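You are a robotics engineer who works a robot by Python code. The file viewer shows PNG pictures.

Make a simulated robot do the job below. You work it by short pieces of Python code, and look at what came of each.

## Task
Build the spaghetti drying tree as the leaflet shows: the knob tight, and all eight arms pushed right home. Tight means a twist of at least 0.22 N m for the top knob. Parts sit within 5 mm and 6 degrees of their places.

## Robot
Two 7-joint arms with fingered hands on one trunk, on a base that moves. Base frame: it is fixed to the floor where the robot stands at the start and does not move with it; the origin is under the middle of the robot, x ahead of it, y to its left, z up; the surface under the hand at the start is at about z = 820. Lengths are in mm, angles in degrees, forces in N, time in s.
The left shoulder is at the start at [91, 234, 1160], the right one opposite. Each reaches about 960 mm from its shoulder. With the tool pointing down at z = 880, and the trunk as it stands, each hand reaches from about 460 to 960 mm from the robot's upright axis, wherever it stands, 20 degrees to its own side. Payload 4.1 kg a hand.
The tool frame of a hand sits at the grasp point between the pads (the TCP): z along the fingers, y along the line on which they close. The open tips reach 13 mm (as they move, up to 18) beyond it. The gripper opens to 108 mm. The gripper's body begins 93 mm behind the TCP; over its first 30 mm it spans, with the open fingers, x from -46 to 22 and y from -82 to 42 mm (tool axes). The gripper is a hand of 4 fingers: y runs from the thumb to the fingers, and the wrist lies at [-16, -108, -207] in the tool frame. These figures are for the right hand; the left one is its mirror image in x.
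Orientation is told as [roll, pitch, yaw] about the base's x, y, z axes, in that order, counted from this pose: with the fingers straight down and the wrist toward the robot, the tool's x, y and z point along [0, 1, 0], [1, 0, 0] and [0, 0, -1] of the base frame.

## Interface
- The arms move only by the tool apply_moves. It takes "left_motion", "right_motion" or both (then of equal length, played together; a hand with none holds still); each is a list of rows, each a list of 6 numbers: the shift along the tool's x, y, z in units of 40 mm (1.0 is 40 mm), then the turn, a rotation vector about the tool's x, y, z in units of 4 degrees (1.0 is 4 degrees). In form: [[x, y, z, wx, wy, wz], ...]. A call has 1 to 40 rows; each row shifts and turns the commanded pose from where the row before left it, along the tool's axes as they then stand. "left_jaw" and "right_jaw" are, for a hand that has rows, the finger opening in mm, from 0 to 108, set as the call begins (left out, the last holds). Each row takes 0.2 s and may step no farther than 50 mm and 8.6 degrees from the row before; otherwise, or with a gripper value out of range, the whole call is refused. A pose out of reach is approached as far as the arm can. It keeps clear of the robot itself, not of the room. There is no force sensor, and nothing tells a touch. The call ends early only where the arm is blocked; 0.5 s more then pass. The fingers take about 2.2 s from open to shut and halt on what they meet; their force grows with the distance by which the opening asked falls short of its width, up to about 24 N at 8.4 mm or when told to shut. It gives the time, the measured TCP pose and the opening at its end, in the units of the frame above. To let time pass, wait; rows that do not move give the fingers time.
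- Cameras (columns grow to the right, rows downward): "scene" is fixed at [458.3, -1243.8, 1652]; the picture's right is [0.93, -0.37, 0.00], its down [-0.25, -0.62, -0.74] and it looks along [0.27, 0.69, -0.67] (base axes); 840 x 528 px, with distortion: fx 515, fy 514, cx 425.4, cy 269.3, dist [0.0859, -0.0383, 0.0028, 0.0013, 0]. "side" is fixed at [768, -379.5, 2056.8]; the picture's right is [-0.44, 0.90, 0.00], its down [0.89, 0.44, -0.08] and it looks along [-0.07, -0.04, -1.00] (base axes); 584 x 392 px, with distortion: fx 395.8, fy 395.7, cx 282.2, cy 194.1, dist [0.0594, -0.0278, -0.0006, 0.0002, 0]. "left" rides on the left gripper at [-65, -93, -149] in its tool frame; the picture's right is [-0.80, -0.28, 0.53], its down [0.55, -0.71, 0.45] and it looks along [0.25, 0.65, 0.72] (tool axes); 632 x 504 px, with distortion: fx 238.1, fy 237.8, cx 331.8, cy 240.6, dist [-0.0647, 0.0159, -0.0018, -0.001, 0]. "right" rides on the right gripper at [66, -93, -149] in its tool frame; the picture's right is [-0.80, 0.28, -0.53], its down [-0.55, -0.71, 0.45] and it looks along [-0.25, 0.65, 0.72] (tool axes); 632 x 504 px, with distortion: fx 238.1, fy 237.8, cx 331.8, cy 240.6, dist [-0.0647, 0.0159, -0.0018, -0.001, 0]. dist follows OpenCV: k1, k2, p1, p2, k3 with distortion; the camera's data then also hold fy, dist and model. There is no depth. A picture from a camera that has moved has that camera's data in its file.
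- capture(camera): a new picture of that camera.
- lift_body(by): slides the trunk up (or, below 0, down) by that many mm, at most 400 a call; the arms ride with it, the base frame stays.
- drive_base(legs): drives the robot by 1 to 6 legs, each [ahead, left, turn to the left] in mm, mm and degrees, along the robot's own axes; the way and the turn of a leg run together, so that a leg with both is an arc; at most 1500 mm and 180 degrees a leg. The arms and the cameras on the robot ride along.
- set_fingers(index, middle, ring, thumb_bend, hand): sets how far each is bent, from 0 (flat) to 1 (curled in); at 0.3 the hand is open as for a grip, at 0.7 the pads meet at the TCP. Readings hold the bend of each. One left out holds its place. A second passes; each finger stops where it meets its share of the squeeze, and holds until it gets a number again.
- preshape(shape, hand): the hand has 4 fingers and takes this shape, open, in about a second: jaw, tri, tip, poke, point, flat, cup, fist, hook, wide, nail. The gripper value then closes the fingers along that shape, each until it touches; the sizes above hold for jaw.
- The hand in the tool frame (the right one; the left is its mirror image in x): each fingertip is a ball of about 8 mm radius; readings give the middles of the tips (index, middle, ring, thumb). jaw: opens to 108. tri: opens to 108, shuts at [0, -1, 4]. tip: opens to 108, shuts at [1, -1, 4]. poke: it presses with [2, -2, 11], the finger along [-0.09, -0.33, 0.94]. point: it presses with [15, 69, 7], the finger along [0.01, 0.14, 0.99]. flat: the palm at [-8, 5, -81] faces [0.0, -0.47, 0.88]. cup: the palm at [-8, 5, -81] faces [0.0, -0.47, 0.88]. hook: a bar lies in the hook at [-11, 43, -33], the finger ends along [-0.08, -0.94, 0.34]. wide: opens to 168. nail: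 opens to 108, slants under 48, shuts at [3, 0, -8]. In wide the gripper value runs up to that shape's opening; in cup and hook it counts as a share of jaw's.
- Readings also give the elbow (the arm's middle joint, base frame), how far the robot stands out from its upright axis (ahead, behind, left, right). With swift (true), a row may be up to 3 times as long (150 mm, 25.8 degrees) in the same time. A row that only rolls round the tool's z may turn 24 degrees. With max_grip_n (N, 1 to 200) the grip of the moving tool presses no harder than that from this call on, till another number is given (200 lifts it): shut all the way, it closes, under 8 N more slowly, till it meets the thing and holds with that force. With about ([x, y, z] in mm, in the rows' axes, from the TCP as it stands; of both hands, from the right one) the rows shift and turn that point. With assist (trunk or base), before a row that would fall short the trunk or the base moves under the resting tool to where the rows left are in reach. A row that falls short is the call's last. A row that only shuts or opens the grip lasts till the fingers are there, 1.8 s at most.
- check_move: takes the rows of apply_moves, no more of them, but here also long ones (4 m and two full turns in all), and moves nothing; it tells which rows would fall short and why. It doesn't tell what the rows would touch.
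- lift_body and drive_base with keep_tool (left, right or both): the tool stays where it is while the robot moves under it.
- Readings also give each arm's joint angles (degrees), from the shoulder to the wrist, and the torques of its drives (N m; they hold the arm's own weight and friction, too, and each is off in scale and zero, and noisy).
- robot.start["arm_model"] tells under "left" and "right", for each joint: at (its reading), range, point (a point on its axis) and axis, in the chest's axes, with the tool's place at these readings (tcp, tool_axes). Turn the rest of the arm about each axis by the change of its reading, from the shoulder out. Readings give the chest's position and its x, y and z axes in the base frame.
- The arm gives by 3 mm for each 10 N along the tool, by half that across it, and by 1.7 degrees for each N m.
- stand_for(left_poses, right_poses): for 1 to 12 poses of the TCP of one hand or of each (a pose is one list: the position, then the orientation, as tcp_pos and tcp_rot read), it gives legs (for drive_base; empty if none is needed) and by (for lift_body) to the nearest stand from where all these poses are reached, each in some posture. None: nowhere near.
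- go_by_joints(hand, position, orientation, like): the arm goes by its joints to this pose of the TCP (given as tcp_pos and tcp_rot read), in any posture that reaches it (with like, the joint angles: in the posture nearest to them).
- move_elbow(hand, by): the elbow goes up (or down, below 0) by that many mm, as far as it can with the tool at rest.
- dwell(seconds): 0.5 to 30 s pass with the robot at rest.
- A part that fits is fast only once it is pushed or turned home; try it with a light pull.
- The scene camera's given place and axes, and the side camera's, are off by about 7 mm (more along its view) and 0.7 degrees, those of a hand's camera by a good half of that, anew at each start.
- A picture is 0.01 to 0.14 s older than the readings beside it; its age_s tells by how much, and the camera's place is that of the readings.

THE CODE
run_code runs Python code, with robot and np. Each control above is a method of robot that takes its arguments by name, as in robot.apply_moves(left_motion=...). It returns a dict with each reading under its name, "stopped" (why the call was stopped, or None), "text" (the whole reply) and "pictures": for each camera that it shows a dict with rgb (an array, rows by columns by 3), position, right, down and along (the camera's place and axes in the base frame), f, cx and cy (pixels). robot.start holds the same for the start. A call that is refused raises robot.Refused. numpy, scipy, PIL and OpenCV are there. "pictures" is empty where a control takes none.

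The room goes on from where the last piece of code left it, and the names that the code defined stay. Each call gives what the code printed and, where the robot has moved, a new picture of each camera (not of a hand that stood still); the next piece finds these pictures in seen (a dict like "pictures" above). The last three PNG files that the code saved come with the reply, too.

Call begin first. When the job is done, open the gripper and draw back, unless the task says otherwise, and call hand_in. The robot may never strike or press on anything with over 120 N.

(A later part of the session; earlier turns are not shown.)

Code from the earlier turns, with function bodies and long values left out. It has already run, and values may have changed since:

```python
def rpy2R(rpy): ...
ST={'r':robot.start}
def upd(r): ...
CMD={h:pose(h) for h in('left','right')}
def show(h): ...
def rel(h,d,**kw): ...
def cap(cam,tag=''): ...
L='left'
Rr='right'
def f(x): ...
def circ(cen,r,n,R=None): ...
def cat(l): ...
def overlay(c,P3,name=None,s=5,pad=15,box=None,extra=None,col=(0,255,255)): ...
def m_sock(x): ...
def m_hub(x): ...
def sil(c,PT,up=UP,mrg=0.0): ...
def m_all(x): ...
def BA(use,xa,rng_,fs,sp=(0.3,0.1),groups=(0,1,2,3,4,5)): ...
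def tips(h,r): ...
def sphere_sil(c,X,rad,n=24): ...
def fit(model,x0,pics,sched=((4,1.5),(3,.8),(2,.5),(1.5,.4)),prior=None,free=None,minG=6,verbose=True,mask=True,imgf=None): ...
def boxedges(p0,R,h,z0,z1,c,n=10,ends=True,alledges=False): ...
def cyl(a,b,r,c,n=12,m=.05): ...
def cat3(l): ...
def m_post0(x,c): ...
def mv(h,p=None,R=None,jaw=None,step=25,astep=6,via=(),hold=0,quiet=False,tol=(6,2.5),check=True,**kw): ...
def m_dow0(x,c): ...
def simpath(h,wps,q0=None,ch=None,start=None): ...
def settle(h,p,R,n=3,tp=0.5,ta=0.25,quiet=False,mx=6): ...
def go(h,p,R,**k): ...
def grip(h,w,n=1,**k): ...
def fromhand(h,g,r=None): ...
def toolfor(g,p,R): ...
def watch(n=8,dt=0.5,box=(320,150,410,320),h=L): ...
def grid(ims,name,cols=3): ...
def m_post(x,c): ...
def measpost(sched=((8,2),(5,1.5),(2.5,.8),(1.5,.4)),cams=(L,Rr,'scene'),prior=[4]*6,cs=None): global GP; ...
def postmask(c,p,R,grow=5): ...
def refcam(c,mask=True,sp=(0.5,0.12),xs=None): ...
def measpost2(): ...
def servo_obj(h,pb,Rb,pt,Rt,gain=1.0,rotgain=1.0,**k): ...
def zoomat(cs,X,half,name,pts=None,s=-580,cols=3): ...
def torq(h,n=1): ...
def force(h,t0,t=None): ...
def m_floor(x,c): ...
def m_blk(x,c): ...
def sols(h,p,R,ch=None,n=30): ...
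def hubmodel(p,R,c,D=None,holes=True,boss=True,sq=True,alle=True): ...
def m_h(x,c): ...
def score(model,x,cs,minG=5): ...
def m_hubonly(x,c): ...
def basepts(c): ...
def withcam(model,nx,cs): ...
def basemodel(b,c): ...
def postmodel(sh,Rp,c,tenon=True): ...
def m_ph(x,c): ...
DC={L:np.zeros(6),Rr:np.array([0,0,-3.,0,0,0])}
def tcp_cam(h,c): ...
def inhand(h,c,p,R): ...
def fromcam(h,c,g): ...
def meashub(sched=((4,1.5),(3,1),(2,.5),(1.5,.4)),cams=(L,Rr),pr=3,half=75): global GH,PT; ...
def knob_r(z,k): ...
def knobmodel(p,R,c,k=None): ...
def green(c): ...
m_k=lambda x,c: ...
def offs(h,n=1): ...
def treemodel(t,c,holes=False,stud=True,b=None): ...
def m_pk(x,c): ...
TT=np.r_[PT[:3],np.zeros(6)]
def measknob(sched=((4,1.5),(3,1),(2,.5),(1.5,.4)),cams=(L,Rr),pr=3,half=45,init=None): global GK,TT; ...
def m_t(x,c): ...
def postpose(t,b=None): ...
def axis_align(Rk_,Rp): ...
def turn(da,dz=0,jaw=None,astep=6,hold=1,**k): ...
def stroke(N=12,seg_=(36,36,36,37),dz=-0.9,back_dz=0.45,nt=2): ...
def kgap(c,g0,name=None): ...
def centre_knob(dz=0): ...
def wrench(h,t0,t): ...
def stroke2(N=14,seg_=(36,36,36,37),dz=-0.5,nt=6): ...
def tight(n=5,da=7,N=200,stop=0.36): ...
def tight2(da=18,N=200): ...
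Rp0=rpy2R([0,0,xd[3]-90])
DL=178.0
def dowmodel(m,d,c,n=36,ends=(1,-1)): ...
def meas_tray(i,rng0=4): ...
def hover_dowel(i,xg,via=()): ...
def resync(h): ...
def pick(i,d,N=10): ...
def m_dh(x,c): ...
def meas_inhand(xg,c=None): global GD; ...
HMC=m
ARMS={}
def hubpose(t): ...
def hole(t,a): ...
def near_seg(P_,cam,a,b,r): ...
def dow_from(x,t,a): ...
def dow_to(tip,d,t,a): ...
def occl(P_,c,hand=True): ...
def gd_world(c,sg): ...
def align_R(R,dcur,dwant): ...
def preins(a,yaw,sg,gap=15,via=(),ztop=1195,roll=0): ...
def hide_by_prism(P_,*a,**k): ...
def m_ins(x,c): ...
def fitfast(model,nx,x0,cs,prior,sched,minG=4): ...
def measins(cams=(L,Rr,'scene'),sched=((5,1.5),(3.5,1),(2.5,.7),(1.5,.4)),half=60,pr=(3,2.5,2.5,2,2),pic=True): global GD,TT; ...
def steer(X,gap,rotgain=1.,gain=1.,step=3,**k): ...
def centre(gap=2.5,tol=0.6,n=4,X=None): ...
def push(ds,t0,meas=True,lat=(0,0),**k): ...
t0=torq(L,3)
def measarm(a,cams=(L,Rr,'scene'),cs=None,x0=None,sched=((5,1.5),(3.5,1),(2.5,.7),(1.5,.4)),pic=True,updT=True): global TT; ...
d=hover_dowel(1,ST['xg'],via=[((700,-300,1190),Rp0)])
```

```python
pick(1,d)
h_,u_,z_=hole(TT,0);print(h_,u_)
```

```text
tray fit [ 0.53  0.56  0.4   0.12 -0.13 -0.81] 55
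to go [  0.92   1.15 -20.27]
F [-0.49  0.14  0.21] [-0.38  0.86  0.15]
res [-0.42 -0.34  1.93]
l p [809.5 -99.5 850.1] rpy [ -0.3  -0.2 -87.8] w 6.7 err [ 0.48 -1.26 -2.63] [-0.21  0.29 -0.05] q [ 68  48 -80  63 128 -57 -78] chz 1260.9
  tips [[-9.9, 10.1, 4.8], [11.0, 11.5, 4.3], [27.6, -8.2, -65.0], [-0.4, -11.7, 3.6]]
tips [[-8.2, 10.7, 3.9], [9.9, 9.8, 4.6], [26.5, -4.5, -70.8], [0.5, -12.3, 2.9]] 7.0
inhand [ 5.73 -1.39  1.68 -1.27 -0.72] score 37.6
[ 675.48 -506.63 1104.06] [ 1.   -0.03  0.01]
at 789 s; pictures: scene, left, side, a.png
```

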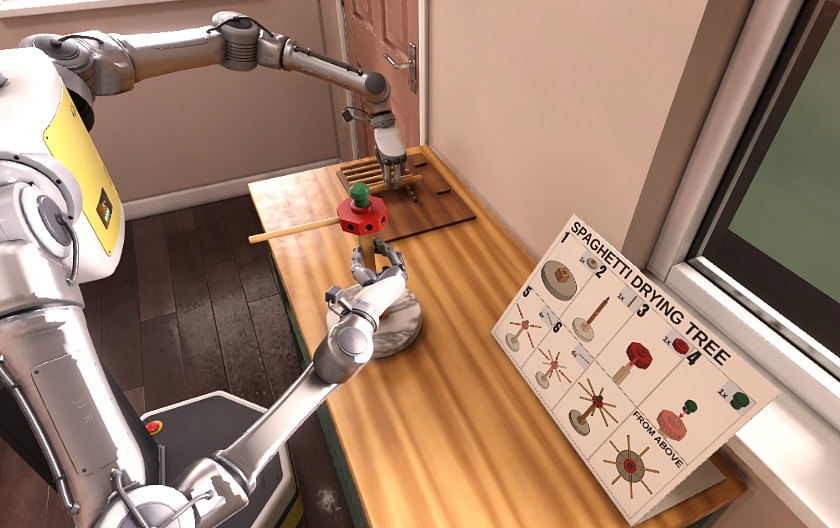

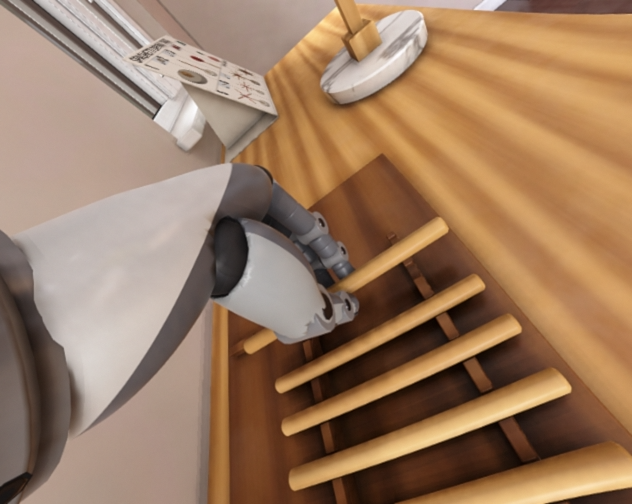

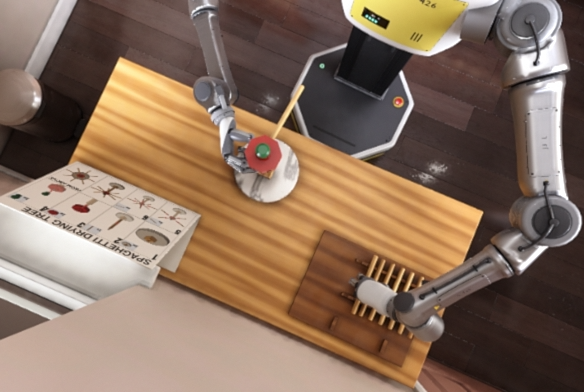

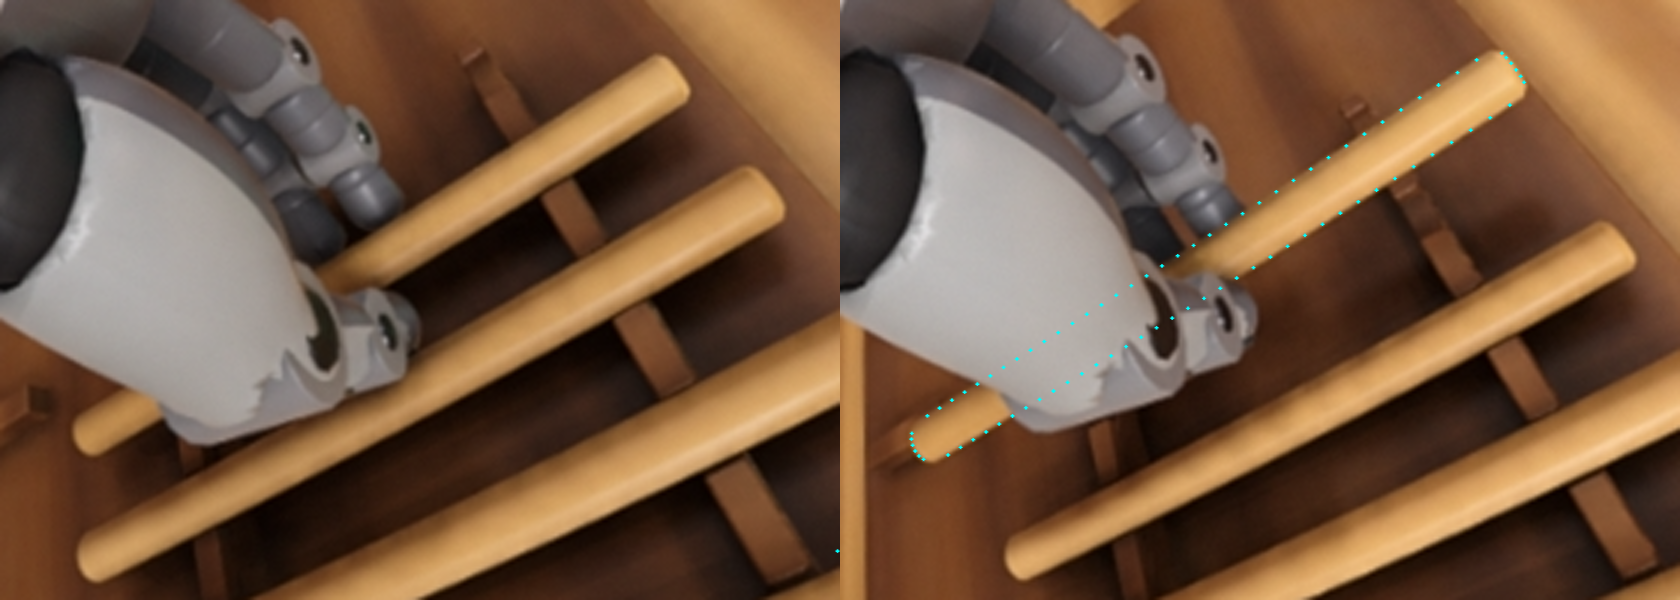

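```python
pc=CMD[L][0];R_=rpy2R([0,0,-91])
simpath(L,[([pc[0]-20,pc[1]-30,1020],Rp0),([740,-250,1150],Rp0),([775,-510,1150],R_),([779,-510,1106],R_),([735,-510,1106],R_)]);
preins(0,-90,-1,gap=15,ztop=1150)
X=measins()
```

```text
[ 789. -128. 1020.] q [ 82.  60. -83.  83. 130. -59. -61.] err 0 margin 34 elbow [ 496.  112. 1312.] wrist [ 801.  -19. 1227.]
[ 740. -250. 1150.] q [ 98.  60. -84.  98. 129. -55. -38.] err 0 margin 35 elbow [ 497.   85. 1394.] wrist [ 752. -141. 1357.]
[ 775. -510. 1150.] q [103.  24. -82.  68. 125. -56. -33.] err 0 margin 36 elbow [ 568. -144. 1378.] wrist [ 793. -402. 1357.]
[ 779. -510. 1106.] q [100.  23. -83.  68. 124. -53. -34.] err 0 margin 40 elbow [ 574. -145. 1354.] wrist [ 797. -402. 1313.]
[ 735. -510. 1106.] q [103.  27. -87.  82. 122. -46. -25.] err 0 margin 42 elbow [ 569. -120. 1377.] wrist [ 753. -402. 1313.]
l p [ 772.4 -508.6 1106.6] rpy [ -0.3  -0.2 -92.5] w 7.5 err [-1.24  1.94 -0.43] [-0.22  0.3   0.3 ] q [100  24 -82  71 123 -54 -34] chz 1256.9
dowel [15.57  3.65  3.2  -2.03 -1.88] sd 0.28 | tree [-0.79 -0.66  0.5 ] | inhand [ 5.47 -1.27  1.36  0.85  0.73] [177, 145, 135]
at 798 s; pictures: scene, left, side, a.png
```

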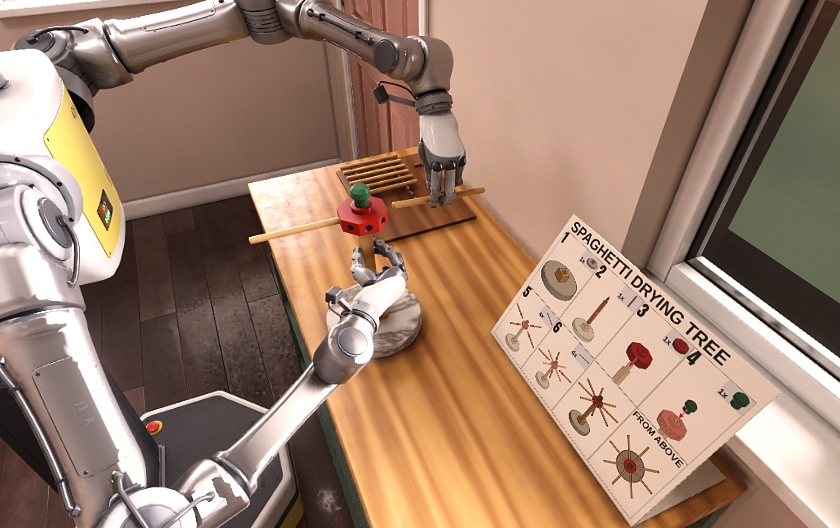

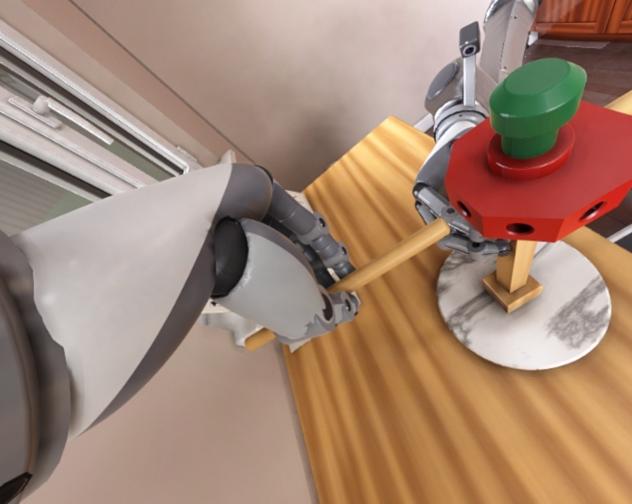

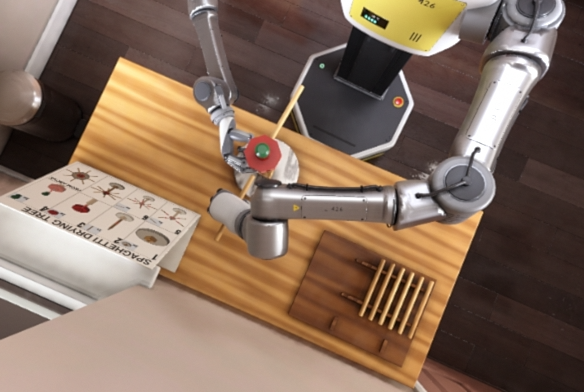

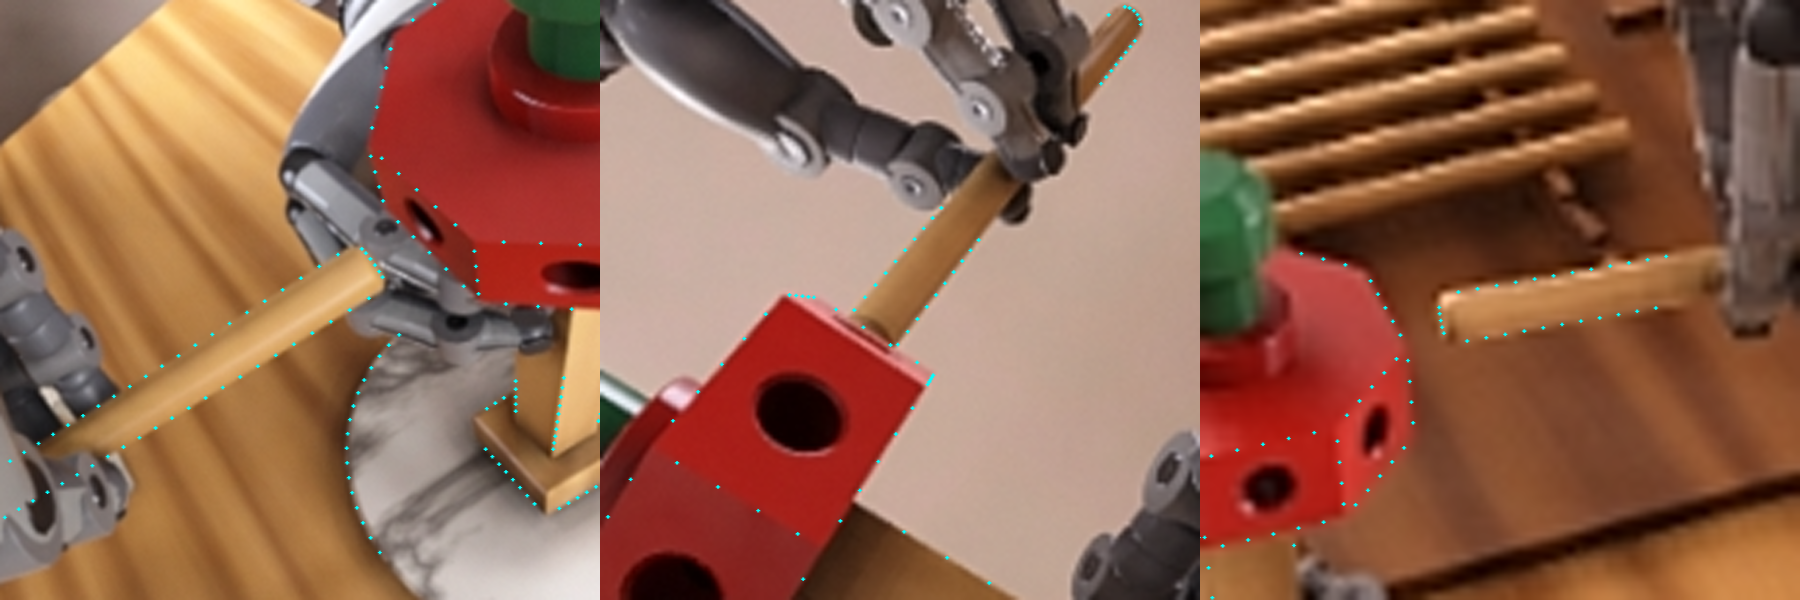

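```python
steer(X,7); X=measins(); 
if max(abs(X[3:]))>0.9: steer(X,6); X=measins()
X=centre()
```

```text
dowel [ 8.02  0.53 -0.84 -0.24 -0.21] sd 0.27 | tree [-0.83 -0.66  0.29] | inhand [ 6.69 -1.18  1.64  1.02  0.82] [162, 140, 134]
dowel [ 3.14 -1.85  0.02 -0.35 -0.24] sd 0.26 | tree [-0.77 -0.66  0.09] | inhand [ 6.62 -1.35  1.65  1.11  0.84] [160, 138, 130]
dowel [ 2.75  0.74 -0.11 -0.29 -0.27] sd 0.27 | tree [-0.83 -0.65 -0.14] | inhand [ 6.58 -1.18  1.51  1.08  0.87] [164, 137, 130]
dowel [ 1.4   1.99  0.13 -1.23 -0.61] sd 0.27 | tree [-0.78 -0.66 -0.3 ] | inhand [ 6.59 -1.31  1.76  2.01  1.21] [164, 138, 131]
dowel [ 2.98 -0.37 -0.22 -1.45 -0.5 ] sd 0.27 | tree [-0.8  -0.69 -0.45] | inhand [ 6.65 -1.04  1.66  2.25  1.09] [160, 139, 131]
at 807 s; pictures: scene, left, side, a.png
```

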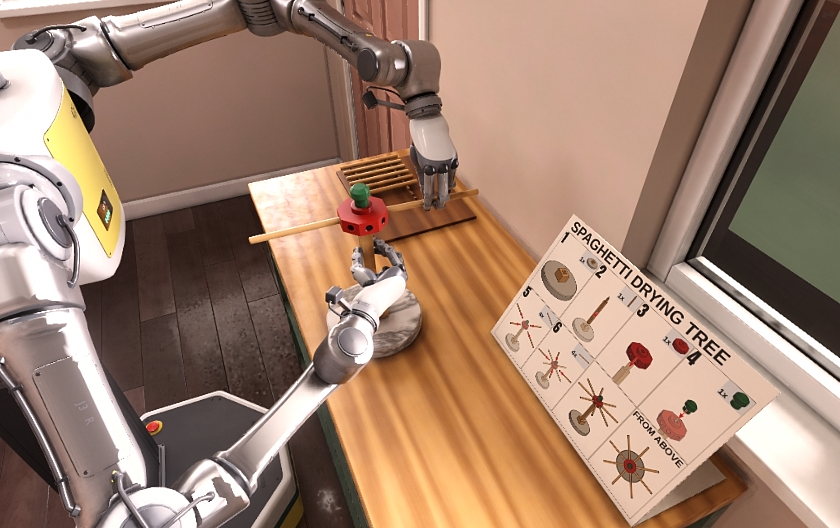

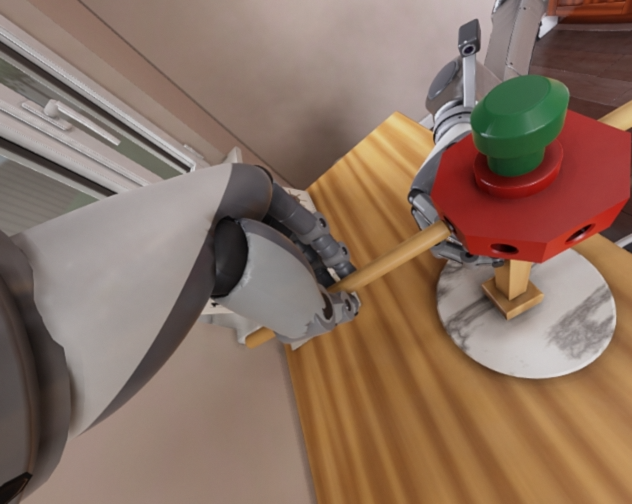

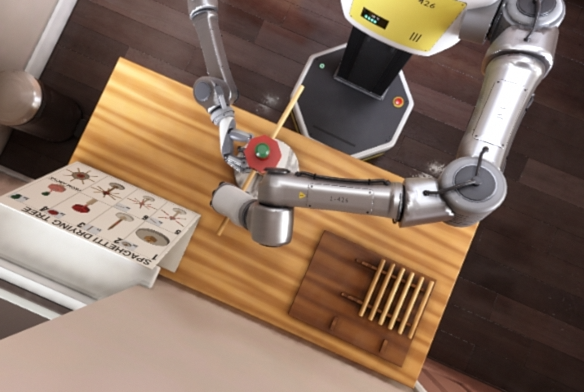

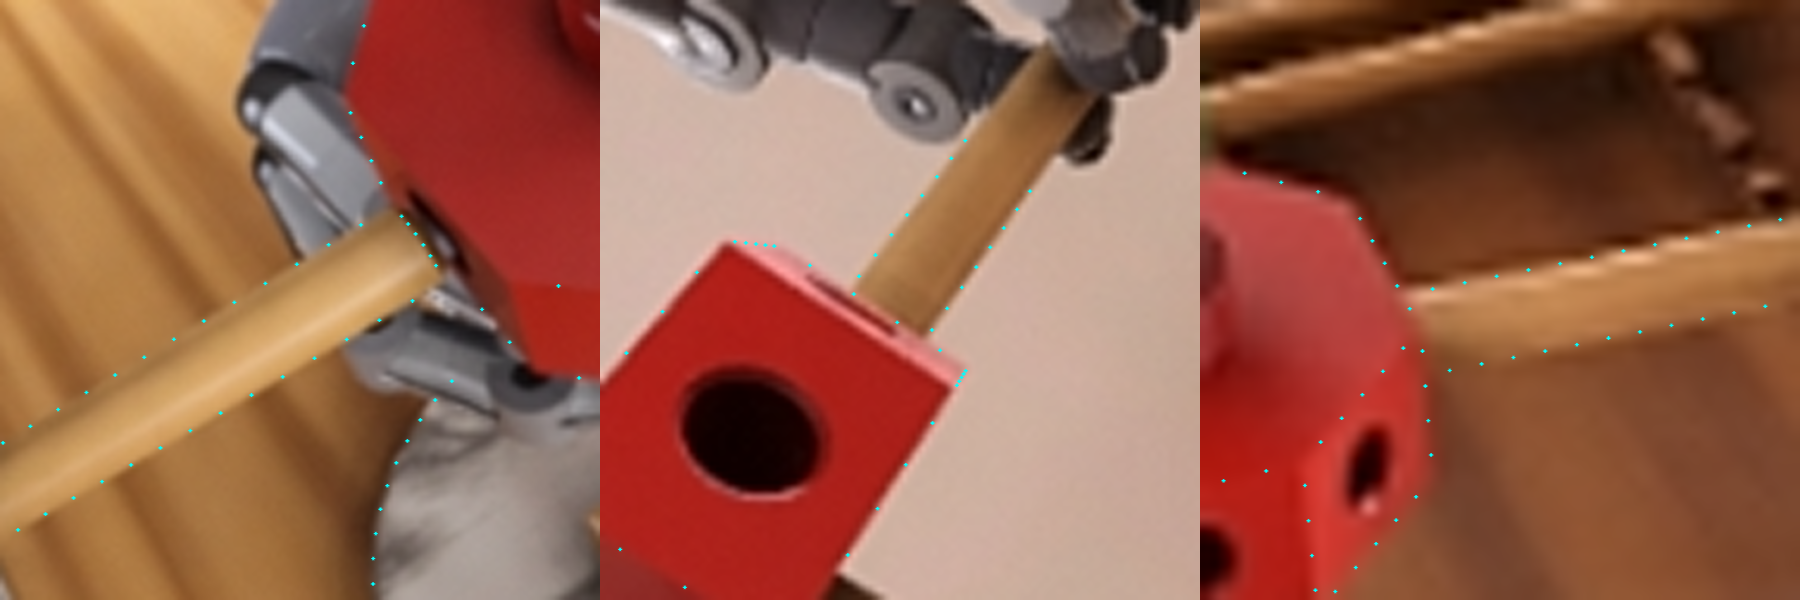

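```python
def insert(Fend=6,maxn=14):
    global t0
    t0=torq(L,3)
    F=push(5,t0)
    for k in range(maxn):
        X=ST['X']
        if X[0]>-20.5 and (F[0]>4.0 or np.hypot(F[1],F[2])>4): print('RESIST early'); return False
        if X[0]<=-20.5 and F[0]>Fend: return True
        F=push(5 if X[0]>-17 else 3,t0)
    return False
print(TT); ok=insert(); print(ok)
```

```text
[-0.8  -0.69 -0.45  0.19 -0.14  0.01  0.03 -0.11 -1.4 ]
  push 5 F(in,side,up) [ 0.02 -0.19 -0.22] w 6.9 dowel [-3.34 -0.13  0.33 -1.25 -0.43] sd 0.28 | tree [-0.83 -0.63 -0.58] | inhand [ 6.75 -1.04  1.49  2.05  1.06] [158, 135, 128]
  push 5 F(in,side,up) [ 0.15 -0.2   0.05] w 6.7 dowel [-7.63 -0.05  0.31 -1.34 -0.21] sd 0.28 | tree [-0.7  -0.67 -0.63] | inhand [ 7.06 -1.09  1.7   2.09  0.82] [160, 137, 121]
  push 5 F(in,side,up) [-0.15 -0.21 -0.04] w 6.8 dowel [-12.45   0.06   0.27  -1.34   0.12] sd 0.29 | tree [-0.7  -0.7  -0.77] | inhand [ 6.83 -0.87  1.57  2.16  0.48] [156, 136, 121]
  push 5 F(in,side,up) [-0.27 -0.37 -0.47] w 6.4 dowel [-17.34   0.12   0.29  -1.22  -0.2 ] sd 0.31 | tree [-0.72 -0.7  -0.85] | inhand [ 6.92 -0.83  1.67  2.04  0.81] [153, 135, 117]
  push 3 F(in,side,up) [-0.4  -0.52 -0.79] w 7.2 dowel [-20.87   0.12   0.33  -1.18  -0.18] sd 0.34 | tree [-0.7  -0.73 -0.93] | inhand [ 7.05 -0.82  1.35  2.02  0.77] [154, 133, 114]
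  push 3 F(in,side,up) [-0.49 -0.68 -0.97] w 7.3 dowel [-23.27   0.29   0.41  -1.32  -0.32] sd 0.38 | tree [-0.67 -0.67 -0.97] | inhand [ 6.5  -0.95  1.21  2.18  1.  ] [151, 132, 117]
  push 3 F(in,side,up) [ 2.17 -0.64 -0.58] w 7.5 dowel [-23.46   0.26   0.25  -1.4   -0.92] sd 0.36 | tree [-0.75 -1.23 -1.  ] | inhand [ 6.33 -0.61  1.34  2.36  1.15] [152, 134, 119]
  push 3 F(in,side,up) [ 6.1  -0.21 -0.22] w 7.3 dowel [-29.88   0.83  -0.4   -1.98   1.81] sd 0.41 | tree [-0.72 -1.36 -1.  ] | inhand [ 3.41  0.11 -3.56  2.81 -1.84] [147, 123, 109]
True
at 827 s; pictures: scene, left, side, a.png
```

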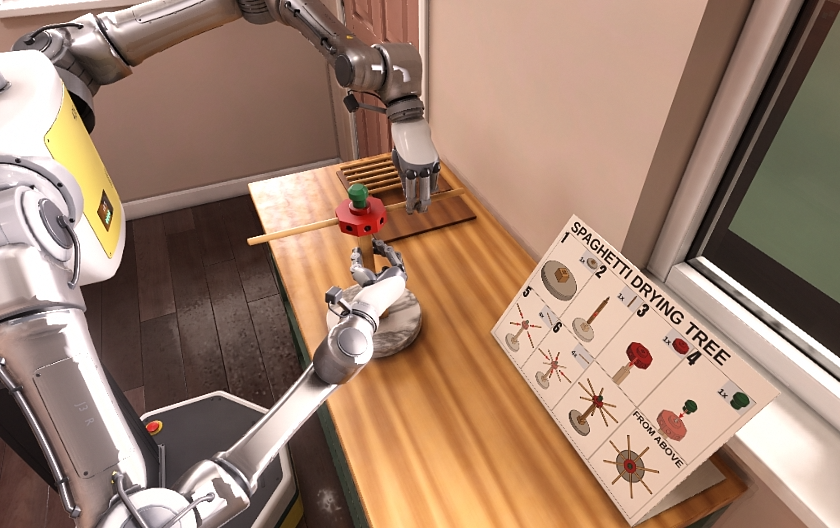

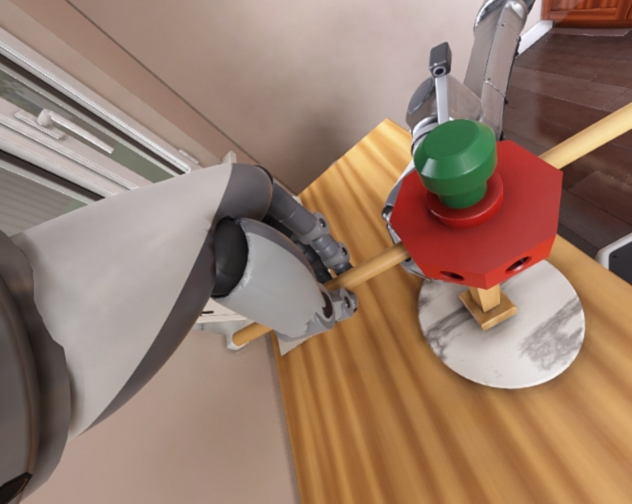

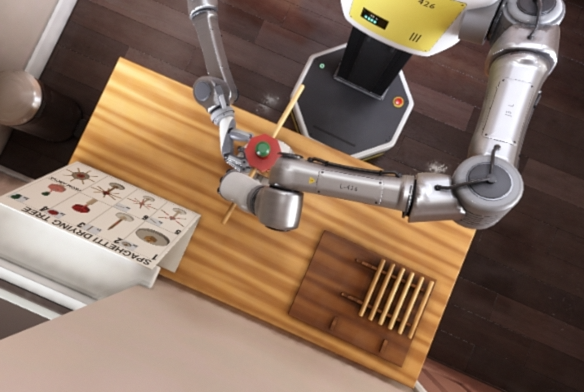

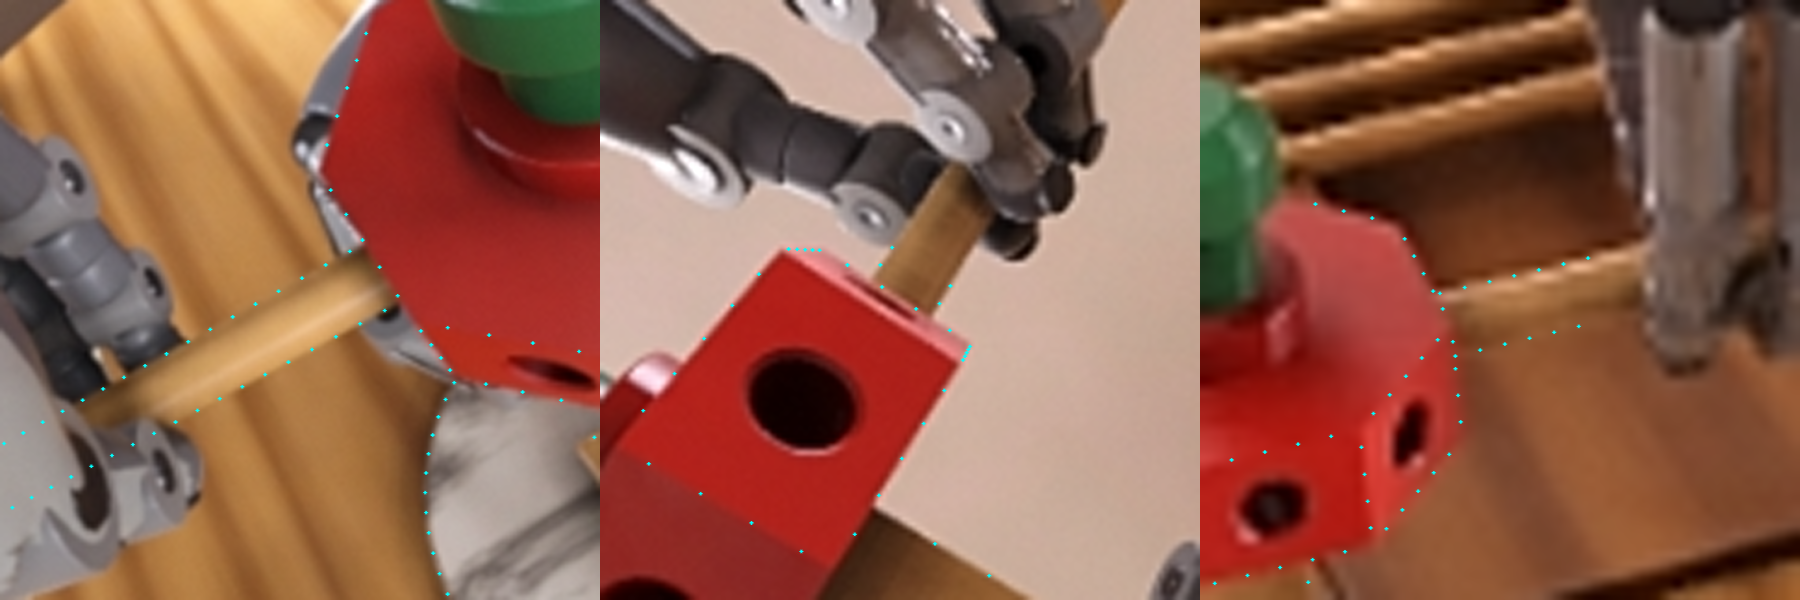

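```python
print(ST['r']['left_fingertips'],ST['r']['left_grip_width']);show(L)
x=measarm(0,x0=[-23,0,0,-1,-0.5],sched=((7,2),(5,1.5),(3.5,1),(2.5,.7),(1.5,.4)))
c=cap(L);tip,d=dow_from(x,TT,0);pt,Rt=tcp_cam(L,c);print(Rt.T@(tip+d*DL/2-DC[L][:3]-pt),DC, force(L,t0))
```

```text
[[-10.1, 7.4, 3.8], [9.2, 9.2, 4.6], [26.5, -4.5, -70.8], [-1.5, -10.1, 2.2]] 6.4
l p [ 727.2 -510.4 1104.2] rpy [  1.4  -0.3 -90.6] w 6.4 err [-0.62  1.05 -2.39] [-0.31  0.44  0.15] q [104  29 -88  88 119 -42 -21] chz 1255.1
arm 0 [-23.21   0.41  -0.28  -1.95   1.96] sd [0.48 0.27 0.31 0.21 0.21] | tree [-0.75 -1.38 -0.98] [157, 130, 116]
[ 9.79  0.45 -3.97] {'left': array([-0.36, -1.38,  1.44,  0.  ,  0.  ,  0.  ]), 'right': array([-0.84,  0.77, -0.67,  0.  ,  0.  ,  0.  ]), 'scene': array([-0.21, -0.15,  1.13,  0.  ,  0.  ,  0.  ]), 'side': array([0., 0., 0., 0., 0., 0.])} [-2.64 -1.02  0.83]
at 828 s; pictures: scene, side, a.png
```

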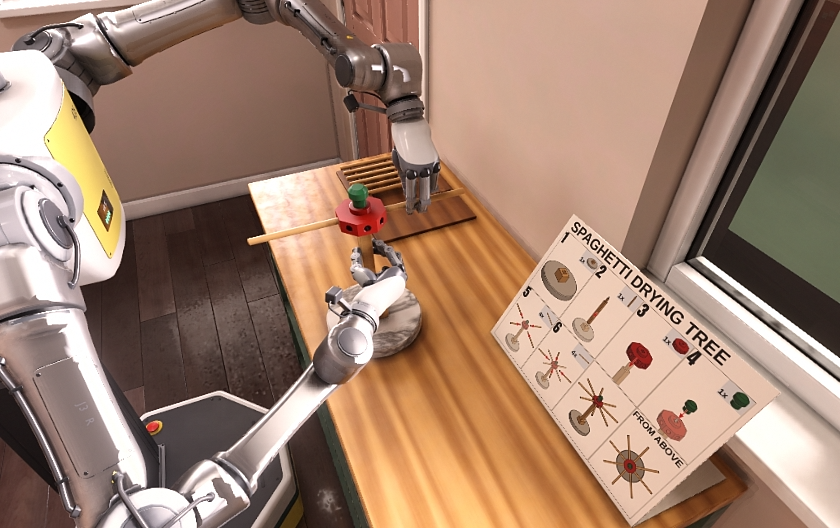

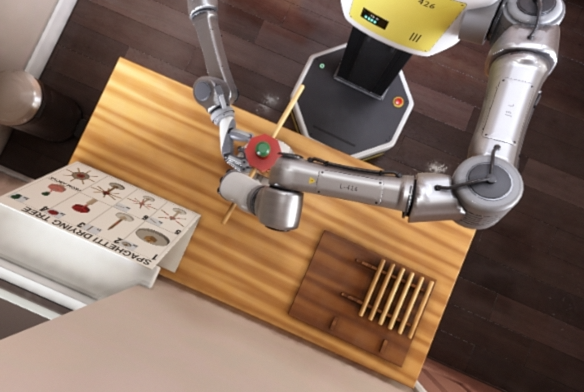

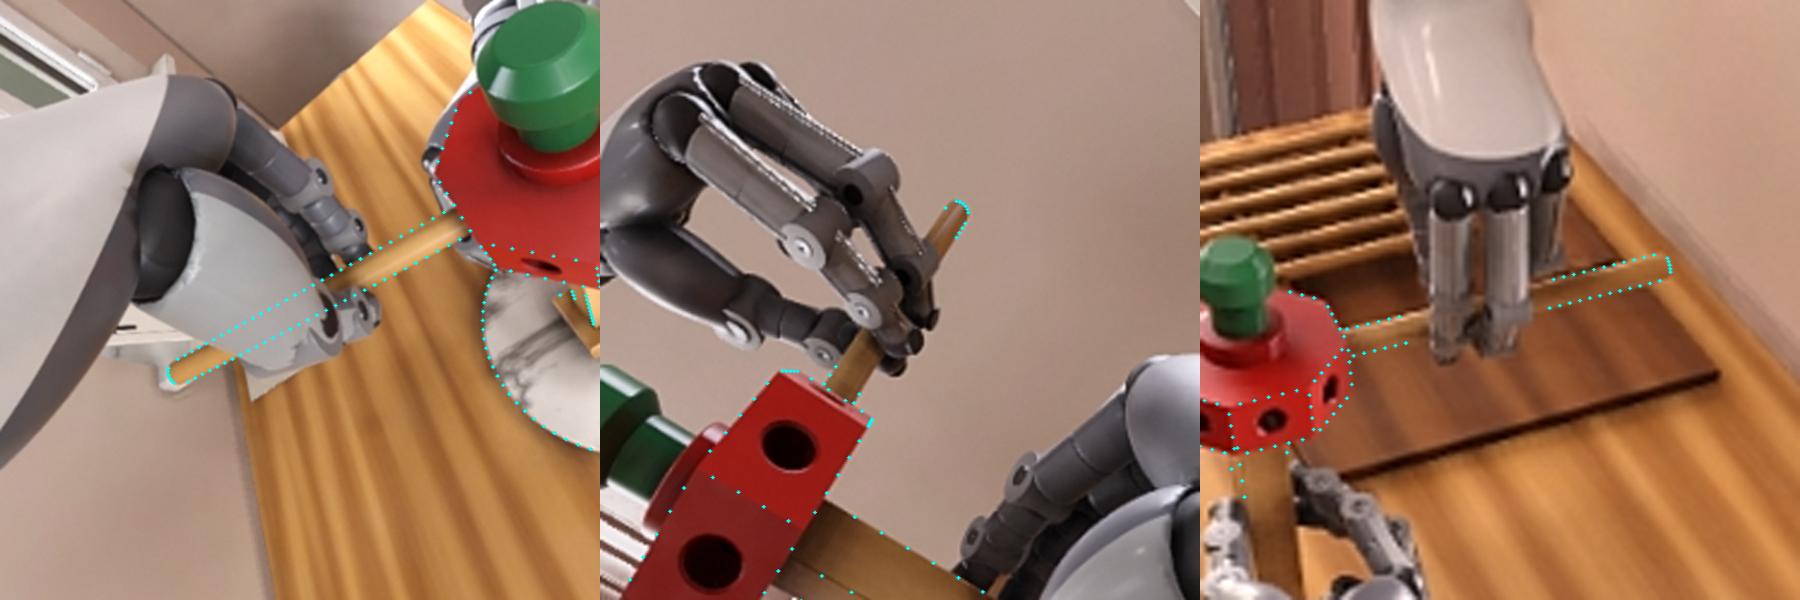

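```python
def letgo(a,up=80,w=30):
    grip(L,14,n=3); grip(L,w,n=2)
    resync(L); rel(L,[0,0,up],step=8,hold=2)
    return measarm(a,x0=[-23,0,0,0,-1])
letgo(0); measarm(180,pic=False)
```

```text
l p [ 726.3 -511.4 1104.7] rpy [  1.4  -0.3 -90.6] w 12.6 err [-1.52  0.05 -1.89] [-0.31  0.44  0.15] q [104  29 -88  88 119 -42 -21] chz 1255.1
  tips [[-9.3, 15.0, 4.5], [9.2, 14.8, 5.4], [27.1, -7.7, -60.6], [0.3, -14.1, 3.1]]
l p [ 726.3 -511.4 1104.7] rpy [  1.4  -0.3 -90.6] w 28.0 err [-1.52  0.05 -1.89] [-0.31  0.44  0.15] q [104  29 -88  88 119 -42 -21] chz 1255.1
  tips [[-9.3, 23.2, 4.1], [8.5, 22.2, 5.2], [27.1, -7.7, -60.6], [1.2, -23.4, 2.8]]
l p [ 725.5 -510.1 1184. ] rpy [  1.4  -0.3 -90.6] w 28.0 err [-1.22  0.84 -0.61] [-0.01 -0.01 -0.02] q [108  31 -83  84 123 -50 -21] chz 1254.1
arm 0 [-22.93   0.25   0.18  -1.65  -1.65] sd [0.52 0.26 0.26 0.24 0.2 ] | tree [-0.74 -0.81 -0.93] [149, 174, 143]
arm 180 [-22.37   0.42   0.29  -1.92  -1.75] sd [0.74 0.31 0.19 0.31 0.2 ] | tree [-0.74 -0.8  -0.93] [130, 146, 146]
at 835 s; pictures: scene, left, side, a.png
```

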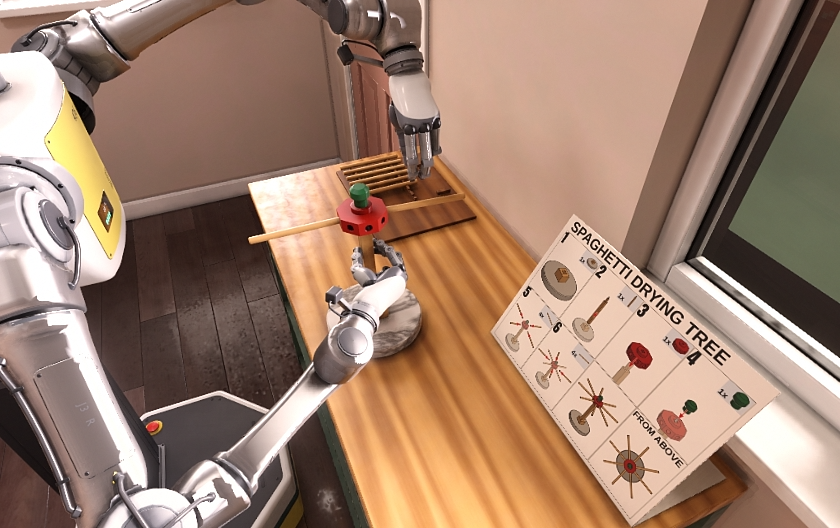

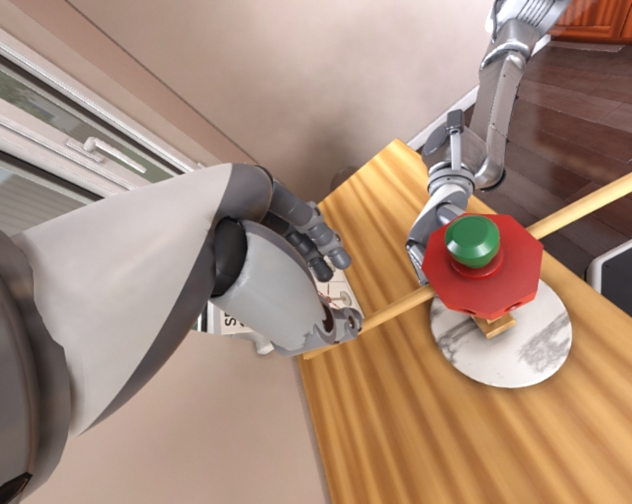

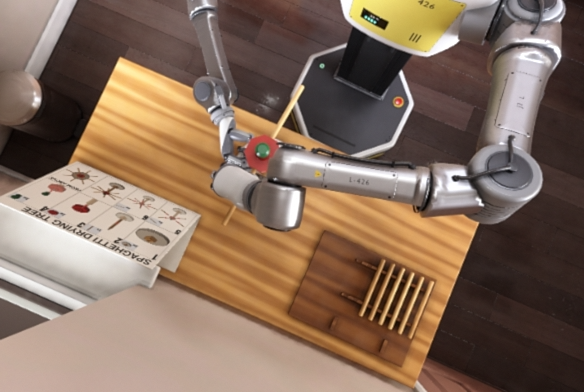

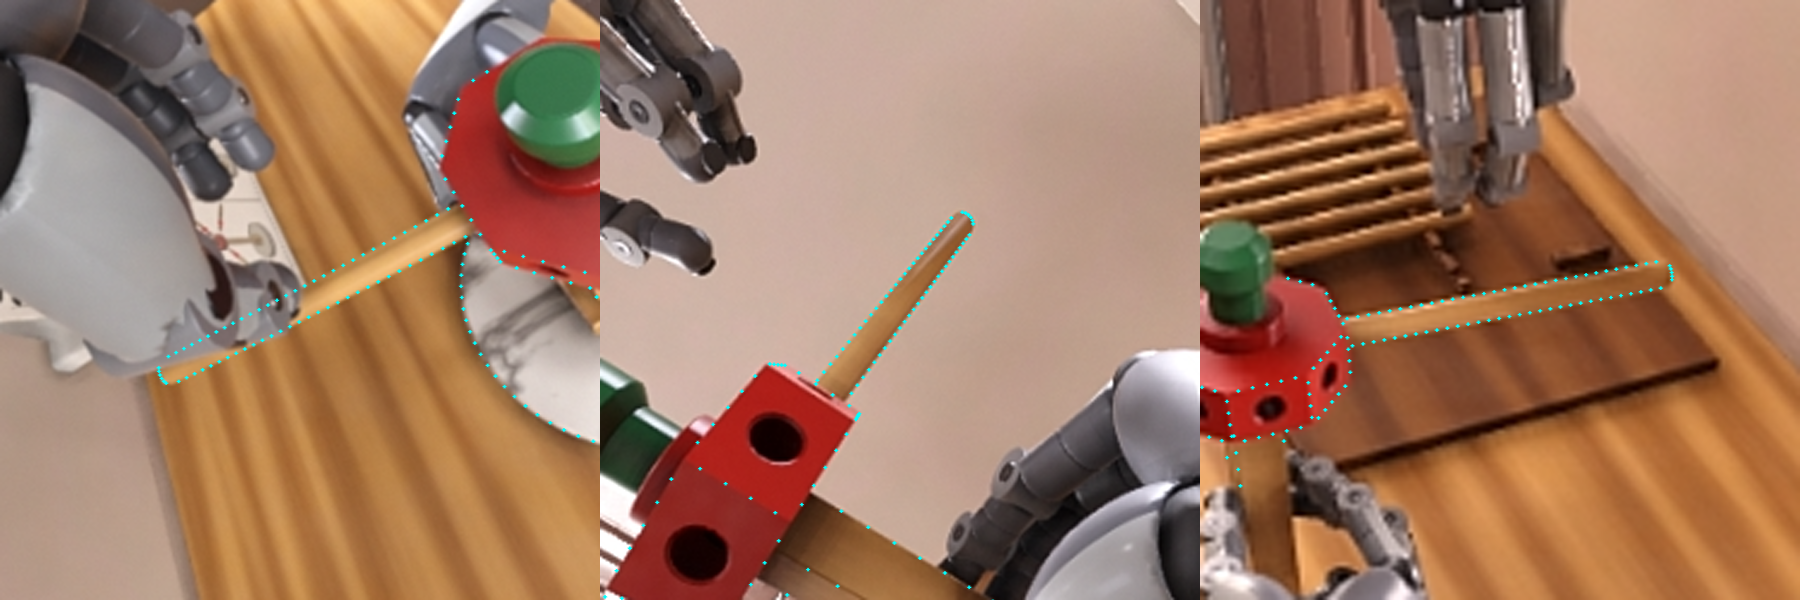

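```python
def pick(i,d,N=12,zg=4.0):
    o=resync(L)
    mv(L,CMD[L][0]+d+[0,0,20],Rp0,step=6,hold=2,quiet=True);t0=torq(L,2)
    m,c=meas_tray(i,3);tgt=m-Rp0@np.array([ST['xg'],-1.5,zg]);d=tgt-tcp_cam(L,c)[0];print('to go',d)
    assert abs(d[1])<3 and abs(d[2]+20)<3.5
    rel(L,d*[1,1,0.65],step=4,hold=2,quiet=True,check=False);F1=force(L,t0)
    assert F1[2]>-4,F1
    upd(robot.dwell(seconds=.5));d=tgt-tcp_cam(L,cap(L))[0];print('then',d);assert np.linalg.norm(d)<12
    rel(L,d*[0,0.7,0.95],step=3,hold=2,quiet=True,check=False);F2=force(L,t0);print('F',F1,F2)
    assert F2[2]>-4,F2
    upd(robot.dwell(seconds=.5));c=cap(L,'pre');ST['pre']=c;print('res',tgt-tcp_cam(L,c)[0])
    grip(L,0,max_grip_n=N);upd(robot.dwell(seconds=1.0))
    rel(L,[0,0,30],step=6,hold=2,quiet=True,check=False);upd(robot.dwell(seconds=.5));print('tips',ST['r']['left_fingertips'],ST['r']['left_grip_width'])
    return meas_inhand(ST['xg'])
resync(L)
ST['xg']=6
d=hover_dowel(2,ST['xg'],via=[((750,-300,1190),Rp0)])
pc=CMD[L][0]
for yaw in (0,-180):
    R_=rpy2R([0,0,yaw]);print(yaw)
    simpath(L,[([pc[0]-20,pc[1]-30,1020],Rp0),([740,-250,1150],Rp0),([690,-300,1150],rpy2R([0,0,(yaw-88)/2])),([636,-366,1150],R_),([636,-366,1106],R_),([636,-410,1106],R_)]);
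```

```text
l p [807.5 -70.2 887.4] rpy [  0.2   0.2 -87.5] w 16.2 err [ 0.77 -1.34  3.08] [ 0.21 -0.19  0.25] q [ 69  53 -78  66 127 -60 -76] chz 1259.3
tray fit [ 0.2   1.03  0.55 -0.05  0.25  0.75] 62
to go [  0.05   1.47 -34.83] tips [[-8.8, 16.1, 4.0], [9.4, 16.3, 4.4], [27.1, -7.7, -60.6], [-0.1, -15.8, 3.1]]
0
[ 787.  -99. 1020.] q [ 79.  62. -79.  82. 129. -62. -63.] err 0 margin 35 elbow [ 486.  127. 1303.] wrist [ 799.   10. 1227.]
[ 740. -250. 1150.] q [ 95.  60. -80.  98. 126. -57. -37.] err 0 margin 36 elbow [ 499.   88. 1383.] wrist [ 752. -141. 1357.]
[ 690. -300. 1150.] q [ 112.   62. -105.  126.   73.  -37.   55.] err 0 margin 18 elbow [ 471.   78. 1458.] wrist [ 623. -213. 1357.]
[ 636. -366. 1150.] q [ 118.   45. -101.  133.   68.  -72.  118.] err 0 margin 11 elbow [ 510.  -32. 1487.] wrist [ 528. -350. 1357.]
[ 636. -366. 1106.] q [ 114.   43. -104.  133.   61.  -72.  122.] err 0 margin 11 elbow [ 528.  -39. 1459.] wrist [ 528. -350. 1313.]
[ 636. -410. 1106.] q [ 115.   36. -103.  129.   64.  -73.  124.] err 0 margin 15 elbow [ 536.  -83. 1459.] wrist [ 528. -394. 1313.]
-180
[ 787.  -99. 1020.] q [ 79.  62. -79.  82. 129. -62. -63.] err 0 margin 35 elbow [ 486.  127. 1303.] wrist [ 799.   10. 1227.]
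[ 740. -250. 1150.] q [ 95.  60. -80.  98. 126. -57. -37.] err 0 margin 36 elbow [ 499.   88. 1383.] wrist [ 752. -141. 1357.]
[ 690. -300. 1150.] q [ 93.  46. -71.  88. 136. -84. -73.] err 0 margin 28 elbow [ 545.   18. 1356.] wrist [ 777. -233. 1357.]
[ 636. -366. 1150.] q [  96.   30.  -68.   84.  136. -105.  -98.] err 0 margin 10 elbow [ 573.  -86. 1348.] wrist [ 744. -382. 1357.]
[ 636. -366. 1106.] q [  93.   30.  -70.   86.  132. -103. -100.] err 0 margin 12 elbow [ 576.  -84. 1324.] wrist [ 744. -382. 1313.]
[ 636. -410. 1106.] q [  94.   24.  -70.   80.  132. -102.  -99.] err 0 margin 13 elbow [ 579. -126. 1323.] wrist [ 744. -426. 1313.]
at 843 s; pictures: scene, left, side, a.png
```

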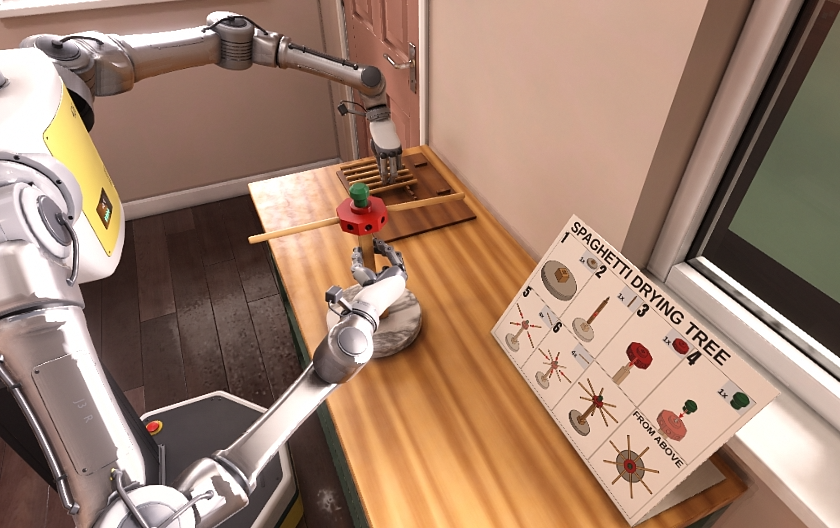

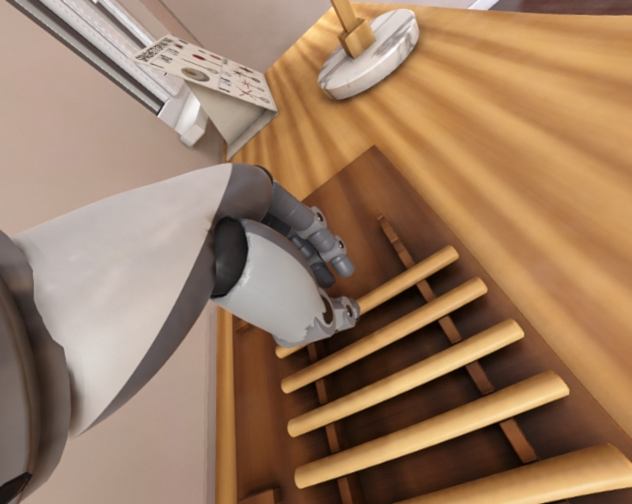

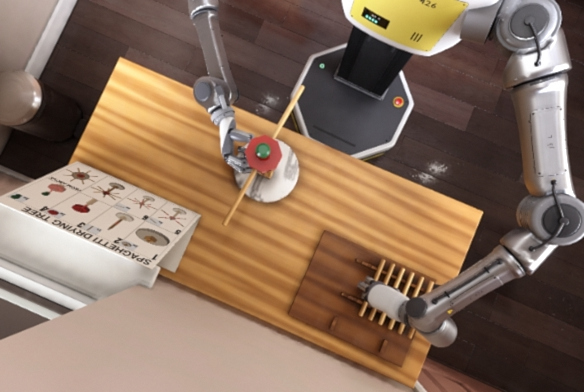

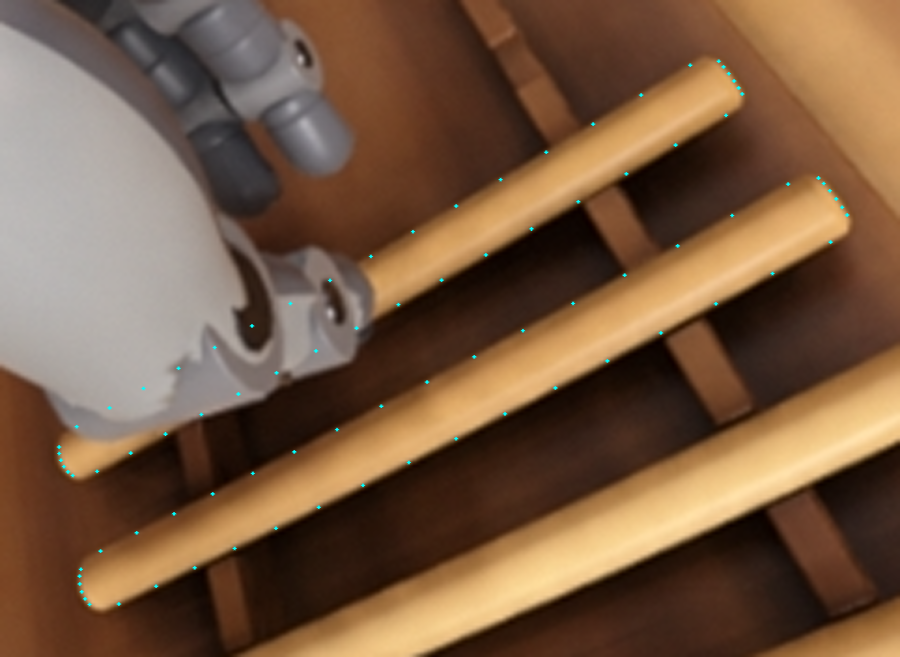

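```python
pick(2,d)
```

```text
tray fit [ 0.33  0.73  0.25 -0.02  0.35  0.85] 55
to go [ -0.42  -0.57 -17.6 ]
then [-0.61 -1.73 -6.23]
F [-0.1  -0.    0.13] [-0.1   0.16  0.8 ]
res [-0.12  0.73  0.  ]
l p [808.1 -69.3 853.3] rpy [ -0.1  -0.1 -87.7] w 4.4 err [ 0.92  0.62 -2.06] [-0.1   0.1   0.05] q [ 66  50 -78  61 127 -60 -80] chz 1260.1
  tips [[-9.2, 10.5, 4.4], [8.8, 10.8, 4.1], [27.7, -8.3, -65.6], [0.3, -13.0, 3.0]]
tips [[-9.4, 10.7, 4.6], [9.8, 10.7, 4.0], [26.8, -5.2, -71.4], [0.3, -13.0, 3.0]] 4.9
inhand [ 5.4  -1.24  4.87 -0.24 -0.74] score 37.0
at 854 s; pictures: scene, left, side, a.png
```

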